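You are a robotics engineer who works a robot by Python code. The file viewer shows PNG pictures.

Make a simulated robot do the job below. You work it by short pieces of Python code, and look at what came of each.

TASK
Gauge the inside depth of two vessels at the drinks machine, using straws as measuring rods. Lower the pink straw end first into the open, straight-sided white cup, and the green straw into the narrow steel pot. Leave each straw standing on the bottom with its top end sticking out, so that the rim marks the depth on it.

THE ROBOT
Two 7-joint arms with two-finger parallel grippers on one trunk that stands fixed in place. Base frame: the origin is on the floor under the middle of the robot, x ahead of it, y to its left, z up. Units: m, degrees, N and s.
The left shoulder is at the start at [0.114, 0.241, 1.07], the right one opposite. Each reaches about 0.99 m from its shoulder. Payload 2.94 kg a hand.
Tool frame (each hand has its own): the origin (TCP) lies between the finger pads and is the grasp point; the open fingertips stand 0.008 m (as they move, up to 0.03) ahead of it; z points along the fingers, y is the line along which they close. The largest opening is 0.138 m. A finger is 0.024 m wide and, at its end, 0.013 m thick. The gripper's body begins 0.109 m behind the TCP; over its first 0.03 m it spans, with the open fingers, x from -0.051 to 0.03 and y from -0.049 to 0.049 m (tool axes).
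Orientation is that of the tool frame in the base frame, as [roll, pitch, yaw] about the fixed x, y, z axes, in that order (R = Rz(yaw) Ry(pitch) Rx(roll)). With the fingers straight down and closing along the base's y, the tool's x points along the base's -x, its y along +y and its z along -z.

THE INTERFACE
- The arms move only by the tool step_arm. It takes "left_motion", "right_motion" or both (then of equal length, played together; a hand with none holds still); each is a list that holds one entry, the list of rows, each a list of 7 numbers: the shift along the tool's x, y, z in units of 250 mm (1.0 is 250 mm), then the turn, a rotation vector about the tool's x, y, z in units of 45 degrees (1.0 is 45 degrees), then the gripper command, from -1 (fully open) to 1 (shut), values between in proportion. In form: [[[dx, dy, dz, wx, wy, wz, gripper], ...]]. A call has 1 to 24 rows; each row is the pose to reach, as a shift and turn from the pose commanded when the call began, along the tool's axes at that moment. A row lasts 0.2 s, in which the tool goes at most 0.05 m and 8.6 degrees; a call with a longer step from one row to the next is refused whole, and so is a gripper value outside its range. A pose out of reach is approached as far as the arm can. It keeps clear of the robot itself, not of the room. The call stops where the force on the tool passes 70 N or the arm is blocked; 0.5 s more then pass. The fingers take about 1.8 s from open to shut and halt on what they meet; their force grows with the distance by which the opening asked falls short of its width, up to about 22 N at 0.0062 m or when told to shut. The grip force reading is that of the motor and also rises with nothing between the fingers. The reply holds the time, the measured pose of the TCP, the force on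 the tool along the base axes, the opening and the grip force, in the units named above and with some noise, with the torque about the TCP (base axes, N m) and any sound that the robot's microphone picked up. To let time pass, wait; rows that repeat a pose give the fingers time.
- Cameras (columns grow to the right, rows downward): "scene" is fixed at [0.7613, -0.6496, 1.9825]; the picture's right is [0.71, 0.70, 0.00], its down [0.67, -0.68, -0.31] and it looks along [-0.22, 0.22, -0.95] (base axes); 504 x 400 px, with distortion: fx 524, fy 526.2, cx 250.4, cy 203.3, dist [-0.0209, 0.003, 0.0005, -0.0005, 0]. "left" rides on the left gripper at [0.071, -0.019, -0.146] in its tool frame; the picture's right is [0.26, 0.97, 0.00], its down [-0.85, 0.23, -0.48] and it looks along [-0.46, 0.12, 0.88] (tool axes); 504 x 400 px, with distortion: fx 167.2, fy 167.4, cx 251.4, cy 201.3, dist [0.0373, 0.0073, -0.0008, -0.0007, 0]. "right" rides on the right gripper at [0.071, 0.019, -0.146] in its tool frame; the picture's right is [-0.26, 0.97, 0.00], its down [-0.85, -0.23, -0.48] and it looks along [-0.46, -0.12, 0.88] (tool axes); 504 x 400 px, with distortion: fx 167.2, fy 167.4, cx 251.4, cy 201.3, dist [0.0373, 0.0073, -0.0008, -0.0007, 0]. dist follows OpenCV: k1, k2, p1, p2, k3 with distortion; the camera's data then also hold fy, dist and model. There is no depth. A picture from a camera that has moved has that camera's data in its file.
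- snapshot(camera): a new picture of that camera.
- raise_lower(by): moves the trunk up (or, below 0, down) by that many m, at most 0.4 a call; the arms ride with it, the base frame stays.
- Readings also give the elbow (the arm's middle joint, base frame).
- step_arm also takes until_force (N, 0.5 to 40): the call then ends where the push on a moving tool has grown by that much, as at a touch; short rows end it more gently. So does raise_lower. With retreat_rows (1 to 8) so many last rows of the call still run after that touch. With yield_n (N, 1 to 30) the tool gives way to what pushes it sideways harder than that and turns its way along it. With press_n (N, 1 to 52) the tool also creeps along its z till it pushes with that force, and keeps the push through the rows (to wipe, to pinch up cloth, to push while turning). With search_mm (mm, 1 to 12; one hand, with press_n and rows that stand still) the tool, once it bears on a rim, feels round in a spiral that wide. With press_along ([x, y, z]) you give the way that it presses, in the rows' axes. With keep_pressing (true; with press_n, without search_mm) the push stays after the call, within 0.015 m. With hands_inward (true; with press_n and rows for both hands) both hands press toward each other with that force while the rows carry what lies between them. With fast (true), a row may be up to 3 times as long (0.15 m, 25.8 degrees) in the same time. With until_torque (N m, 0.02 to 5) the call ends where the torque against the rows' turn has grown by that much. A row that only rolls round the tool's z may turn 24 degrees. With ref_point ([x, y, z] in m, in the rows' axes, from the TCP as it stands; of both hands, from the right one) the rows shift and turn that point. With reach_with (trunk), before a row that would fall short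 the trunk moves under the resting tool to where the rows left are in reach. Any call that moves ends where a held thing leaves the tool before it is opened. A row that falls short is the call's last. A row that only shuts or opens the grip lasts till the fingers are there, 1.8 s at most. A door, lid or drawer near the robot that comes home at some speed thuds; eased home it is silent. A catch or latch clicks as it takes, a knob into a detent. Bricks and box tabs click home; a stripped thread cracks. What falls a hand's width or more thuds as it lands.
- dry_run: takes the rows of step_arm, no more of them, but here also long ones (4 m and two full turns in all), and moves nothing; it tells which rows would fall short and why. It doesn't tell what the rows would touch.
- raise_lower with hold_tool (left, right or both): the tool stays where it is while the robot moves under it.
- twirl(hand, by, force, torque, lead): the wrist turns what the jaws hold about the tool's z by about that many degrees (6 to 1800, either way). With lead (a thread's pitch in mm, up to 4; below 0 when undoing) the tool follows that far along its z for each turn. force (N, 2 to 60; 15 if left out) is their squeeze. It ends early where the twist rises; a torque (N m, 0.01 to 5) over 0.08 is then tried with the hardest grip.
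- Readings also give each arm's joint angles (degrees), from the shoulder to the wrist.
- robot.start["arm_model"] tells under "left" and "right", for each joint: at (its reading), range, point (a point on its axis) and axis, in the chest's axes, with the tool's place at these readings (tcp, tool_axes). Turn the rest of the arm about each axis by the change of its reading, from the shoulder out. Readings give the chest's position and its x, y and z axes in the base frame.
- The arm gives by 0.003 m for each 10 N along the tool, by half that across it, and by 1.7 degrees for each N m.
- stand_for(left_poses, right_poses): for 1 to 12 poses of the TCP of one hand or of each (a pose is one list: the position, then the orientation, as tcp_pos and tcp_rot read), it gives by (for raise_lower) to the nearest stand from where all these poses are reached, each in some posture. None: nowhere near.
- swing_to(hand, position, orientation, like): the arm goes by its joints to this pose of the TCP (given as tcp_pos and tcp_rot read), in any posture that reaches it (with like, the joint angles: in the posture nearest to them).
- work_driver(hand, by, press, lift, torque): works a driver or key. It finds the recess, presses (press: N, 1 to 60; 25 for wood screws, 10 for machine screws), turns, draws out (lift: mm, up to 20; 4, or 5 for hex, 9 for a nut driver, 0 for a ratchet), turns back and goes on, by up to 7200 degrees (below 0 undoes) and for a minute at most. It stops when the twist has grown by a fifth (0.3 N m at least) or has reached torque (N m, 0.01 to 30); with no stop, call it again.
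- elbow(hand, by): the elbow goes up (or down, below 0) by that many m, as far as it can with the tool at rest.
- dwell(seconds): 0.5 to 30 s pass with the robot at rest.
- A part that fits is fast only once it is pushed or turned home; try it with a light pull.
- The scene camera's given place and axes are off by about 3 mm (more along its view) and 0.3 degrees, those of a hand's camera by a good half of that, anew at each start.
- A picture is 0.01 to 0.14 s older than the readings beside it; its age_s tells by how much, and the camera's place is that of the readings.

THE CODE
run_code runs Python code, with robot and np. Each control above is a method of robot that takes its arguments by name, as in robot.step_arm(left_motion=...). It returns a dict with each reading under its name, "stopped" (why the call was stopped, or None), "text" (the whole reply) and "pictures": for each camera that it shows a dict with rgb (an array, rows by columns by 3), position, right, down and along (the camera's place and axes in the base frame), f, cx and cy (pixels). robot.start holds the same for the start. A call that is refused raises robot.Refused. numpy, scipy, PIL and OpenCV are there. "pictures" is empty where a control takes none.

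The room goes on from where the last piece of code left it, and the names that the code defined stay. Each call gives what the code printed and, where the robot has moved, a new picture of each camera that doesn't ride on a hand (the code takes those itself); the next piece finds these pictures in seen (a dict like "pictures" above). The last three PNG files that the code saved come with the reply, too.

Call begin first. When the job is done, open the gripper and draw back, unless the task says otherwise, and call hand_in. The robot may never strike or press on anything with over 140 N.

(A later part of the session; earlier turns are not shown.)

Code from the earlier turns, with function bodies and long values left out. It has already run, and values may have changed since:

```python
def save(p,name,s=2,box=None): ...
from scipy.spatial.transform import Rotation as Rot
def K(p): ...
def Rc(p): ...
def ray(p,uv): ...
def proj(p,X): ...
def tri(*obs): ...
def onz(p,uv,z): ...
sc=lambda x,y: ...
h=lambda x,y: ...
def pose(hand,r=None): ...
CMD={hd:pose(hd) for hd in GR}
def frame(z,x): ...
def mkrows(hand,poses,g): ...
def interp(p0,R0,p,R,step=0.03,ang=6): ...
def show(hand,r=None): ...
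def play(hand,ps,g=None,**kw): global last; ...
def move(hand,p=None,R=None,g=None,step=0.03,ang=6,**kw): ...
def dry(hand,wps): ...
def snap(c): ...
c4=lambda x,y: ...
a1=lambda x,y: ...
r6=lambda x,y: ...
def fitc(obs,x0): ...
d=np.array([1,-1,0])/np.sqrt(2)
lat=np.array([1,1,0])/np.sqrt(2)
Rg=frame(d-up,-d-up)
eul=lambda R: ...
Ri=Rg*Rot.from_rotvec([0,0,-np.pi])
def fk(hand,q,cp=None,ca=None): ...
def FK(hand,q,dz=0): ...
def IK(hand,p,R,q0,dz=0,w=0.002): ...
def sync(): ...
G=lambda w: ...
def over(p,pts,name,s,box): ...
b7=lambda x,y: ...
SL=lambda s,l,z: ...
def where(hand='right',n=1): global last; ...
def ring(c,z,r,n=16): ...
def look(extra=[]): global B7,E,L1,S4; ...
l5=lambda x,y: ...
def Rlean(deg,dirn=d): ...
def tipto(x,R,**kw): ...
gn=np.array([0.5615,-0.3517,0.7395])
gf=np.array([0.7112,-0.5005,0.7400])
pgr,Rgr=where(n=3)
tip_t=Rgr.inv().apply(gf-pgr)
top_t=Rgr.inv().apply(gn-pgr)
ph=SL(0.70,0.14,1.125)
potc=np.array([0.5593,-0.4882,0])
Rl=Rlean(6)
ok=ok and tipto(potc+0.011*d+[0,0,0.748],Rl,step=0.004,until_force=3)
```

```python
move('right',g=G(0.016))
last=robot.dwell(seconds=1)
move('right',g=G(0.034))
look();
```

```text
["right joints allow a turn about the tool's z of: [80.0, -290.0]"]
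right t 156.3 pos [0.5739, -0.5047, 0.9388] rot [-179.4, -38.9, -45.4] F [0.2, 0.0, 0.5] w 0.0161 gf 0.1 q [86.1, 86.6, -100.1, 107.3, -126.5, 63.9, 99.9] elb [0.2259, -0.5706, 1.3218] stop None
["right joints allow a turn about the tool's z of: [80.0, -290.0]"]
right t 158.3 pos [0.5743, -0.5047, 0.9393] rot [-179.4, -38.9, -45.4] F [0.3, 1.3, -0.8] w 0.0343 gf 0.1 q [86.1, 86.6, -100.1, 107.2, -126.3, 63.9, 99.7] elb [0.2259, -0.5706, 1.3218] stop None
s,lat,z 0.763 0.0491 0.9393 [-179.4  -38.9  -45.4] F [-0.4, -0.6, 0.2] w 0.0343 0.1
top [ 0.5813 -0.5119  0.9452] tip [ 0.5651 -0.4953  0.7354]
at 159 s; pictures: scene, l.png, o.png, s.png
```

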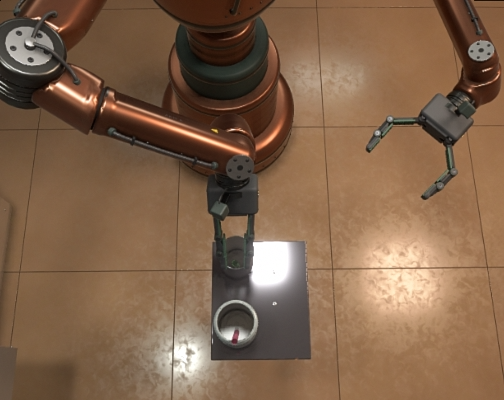

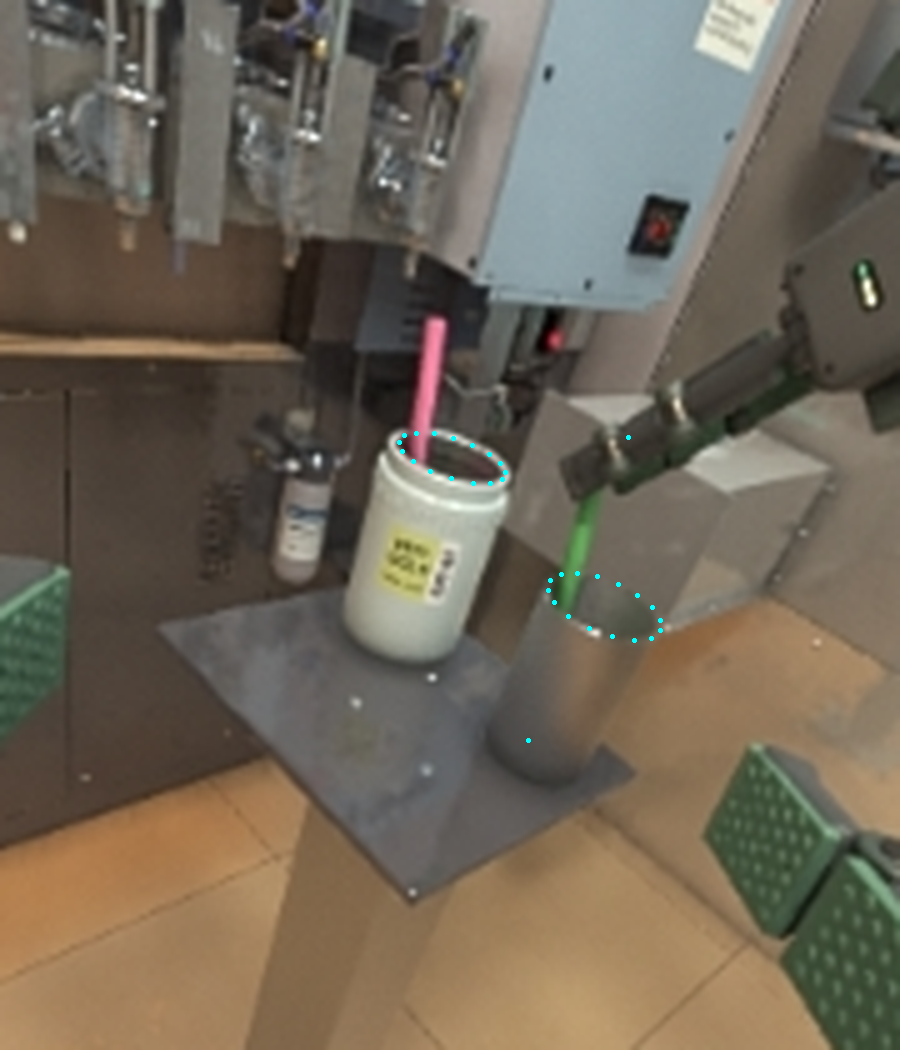

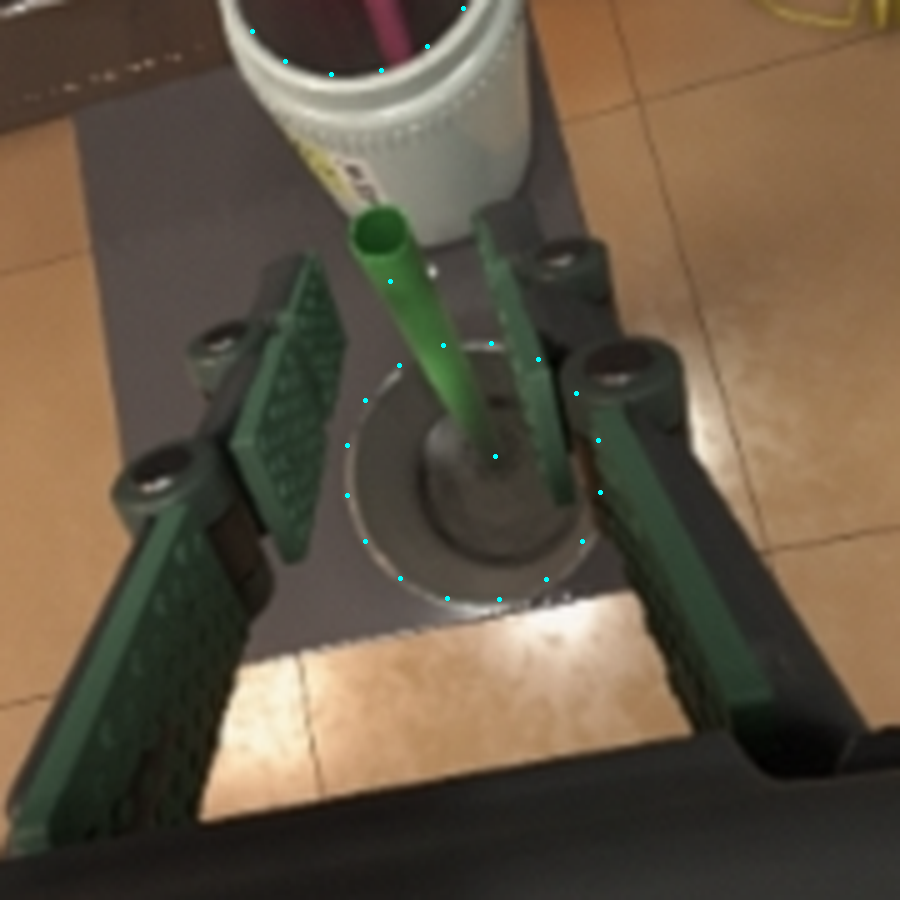

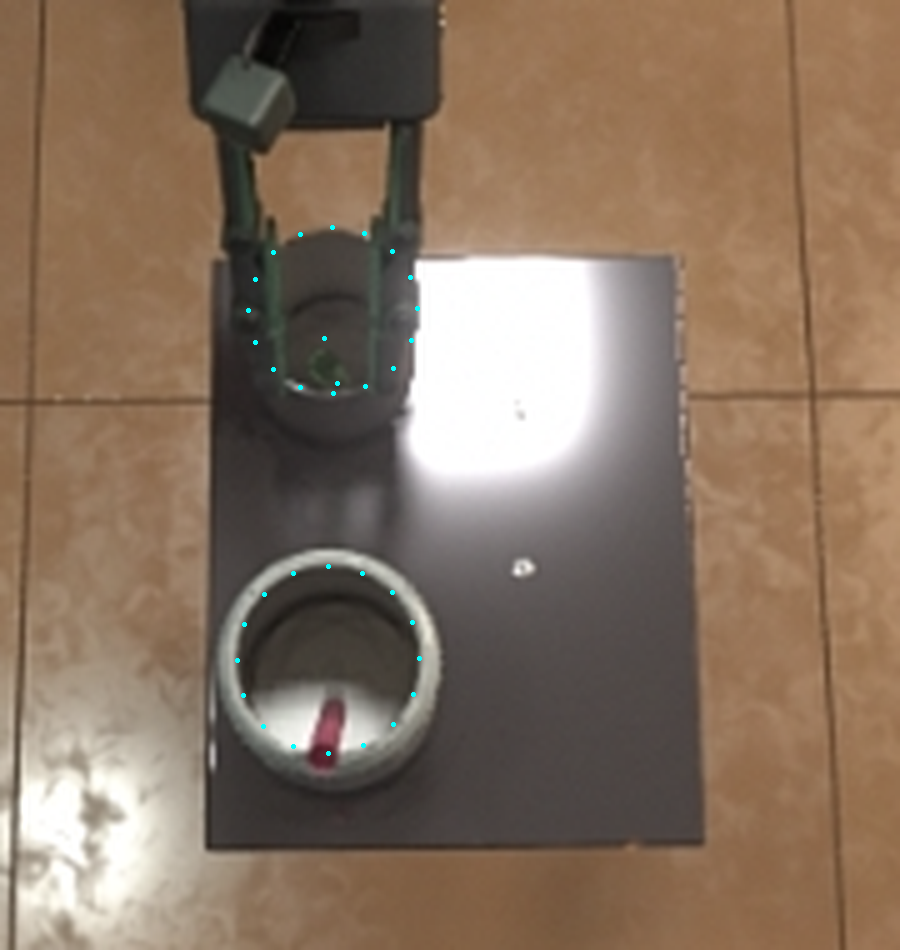

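```python
p_,R_=CMD['right']
move('right',p_-0.08*R_.apply([0,0,1]),step=0.01)
move('right',SL(0.63,0.05,1.08),g=-1,step=0.02)
La=snap('left');Sa=snap('scene')
last=robot.dwell(seconds=15);print([l for l in last['text'].split('\n') if not l.startswith(('left_','right_','chest','trunk'))]);show('right')
L1=snap('left');over(L1,[],'l.png',5,(170,50,350,260))
B7=snap('right');over(B7,[],'o.png',5,(160,50,340,250))
S4=snap('scene');over(S4,[],'s.png',5,(170,190,350,380))
def cen(p,box,col):
    a=np.asarray(p['rgb']).astype(float)[box[1]:box[3],box[0]:box[2]]
    m=(a[...,0]-a[...,1]>60)&(a[...,2]>a[...,1]) if col=='p' else (a[...,1]-a[...,0]>25)&(a[...,1]-a[...,2]>25)
    y,x=np.nonzero(m);return len(x),x.mean().round(2),y.mean().round(2)
for p in (La,L1): print(cen(p,(245,105,265,150),'p'),cen(p,(275,125,305,178),'g'))
```

```text
["right joints allow a turn about the tool's z of: [70.0, -280.0]"]
right t 161.4 pos [0.5394, -0.4687, 1.001] rot [-179.3, -39.0, -45.4] F [-0.7, 0.5, 0.3] w 0.0343 gf 0.1 q [91.1, 91.4, -96.1, 117.5, -122.3, 73.2, 99.8] elb [0.2018, -0.5809, 1.3466] stop None
["right joints allow a turn about the tool's z of: [70.0, -280.0]"]
right t 163.1 pos [0.4807, -0.4108, 1.0801] rot [-179.4, -39.1, -45.4] F [-0.9, -0.4, -0.3] w 0.1377 gf 0.0 q [101.7, 94.1, -92.2, 129.9, -113.2, 86.9, 103.5] elb [0.1832, -0.5738, 1.3726] stop None
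['time: 178.1']
right t 178.1 pos [0.4807, -0.4105, 1.08] rot [-179.5, -39.1, -45.3] F [-0.2, 0.0, -0.1] w 0.1377 gf 0.0 q [101.6, 94.1, -92.3, 129.9, -113.1, 86.9, 103.4] elb [0.1832, -0.5738, 1.3726] stop None
(95, np.float64(10.02), np.float64(21.45)) (157, np.float64(12.03), np.float64(27.56))
(95, np.float64(10.02), np.float64(21.45)) (156, np.float64(12.04), np.float64(27.49))
at 178 s; pictures: scene, l.png, o.png, s.png
```

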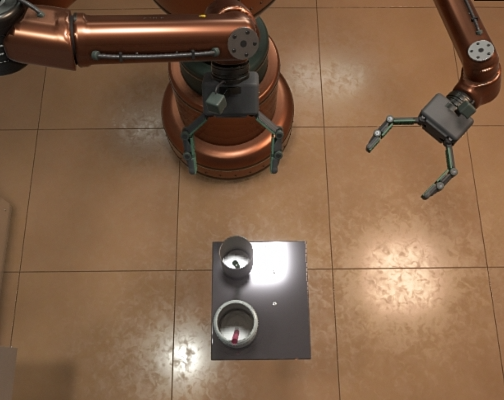

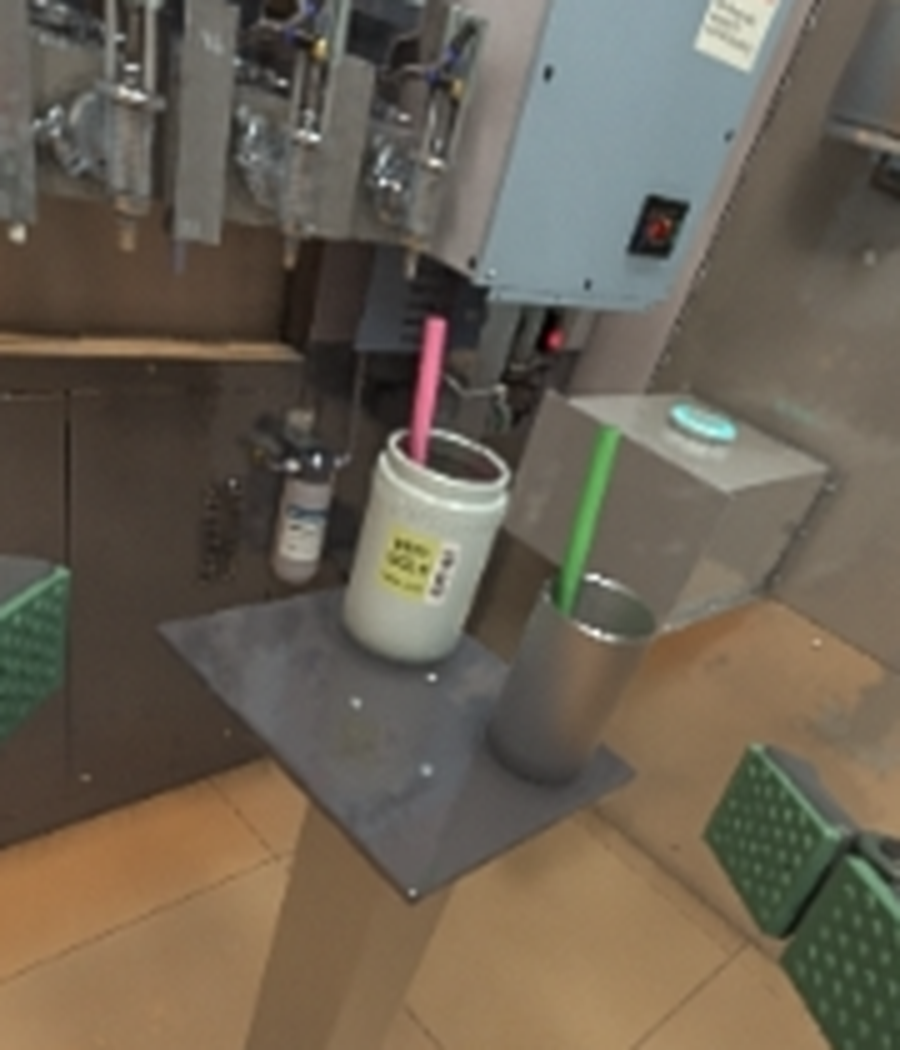

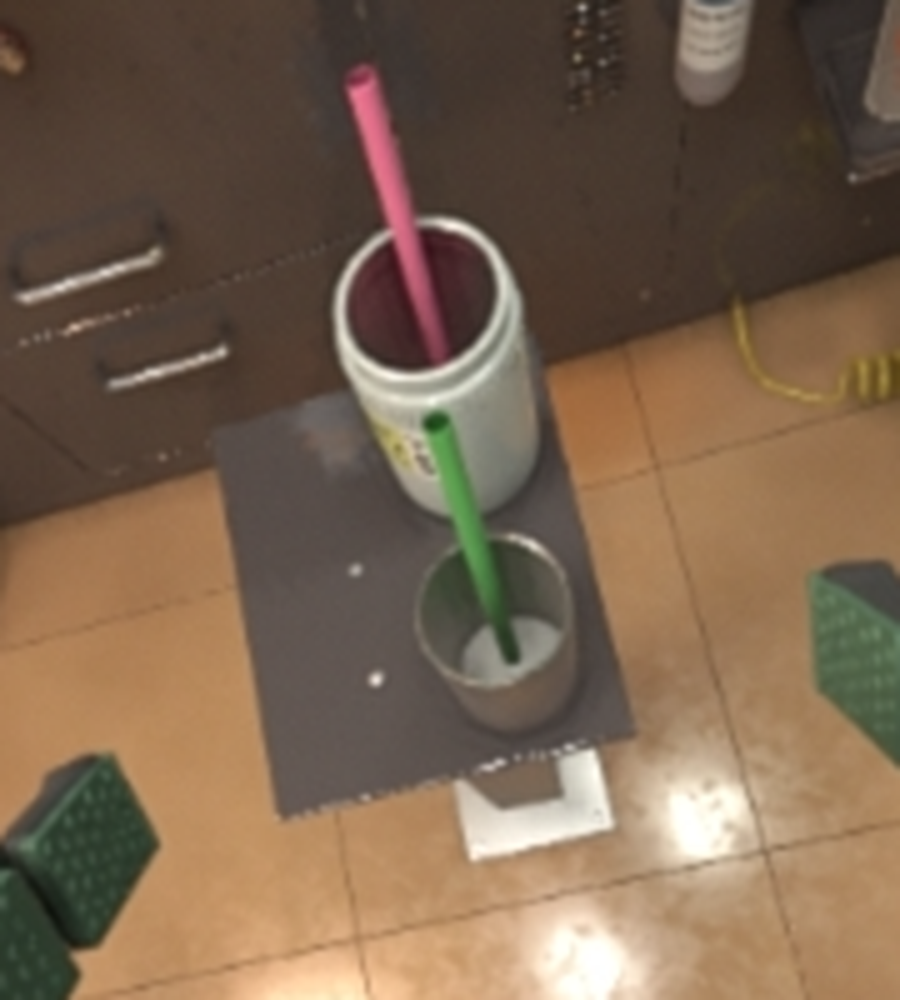

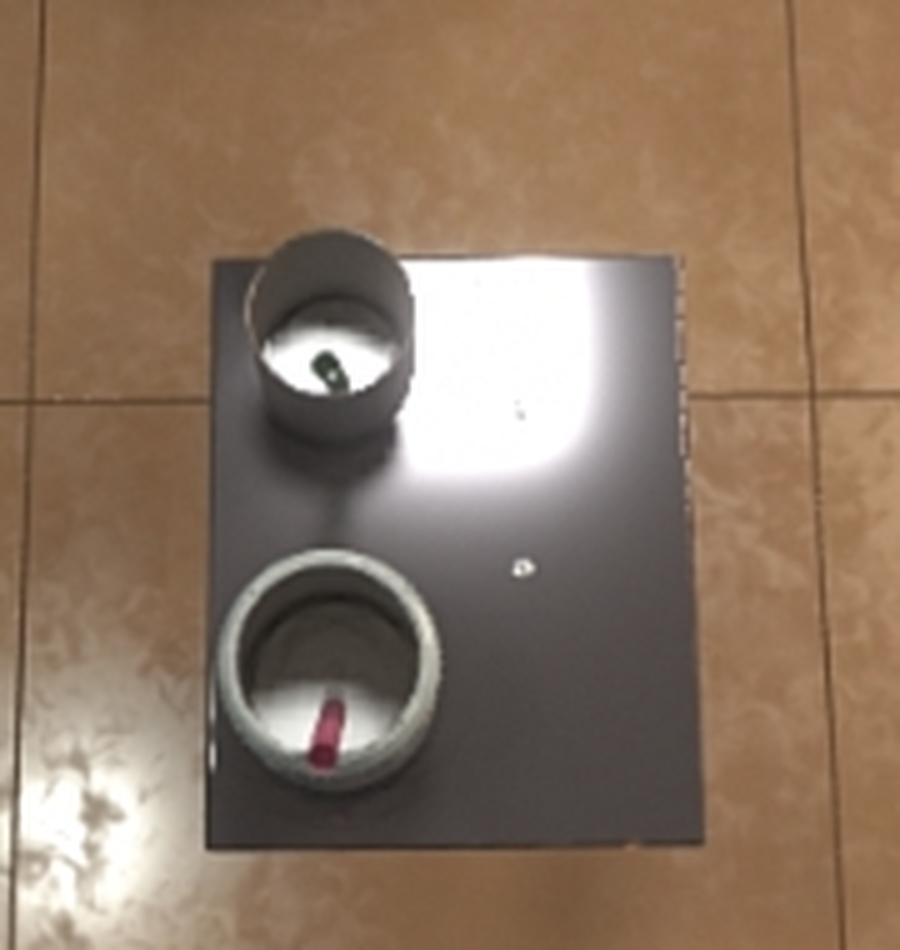

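Request:
hand_in()

```text
Handed in.
```

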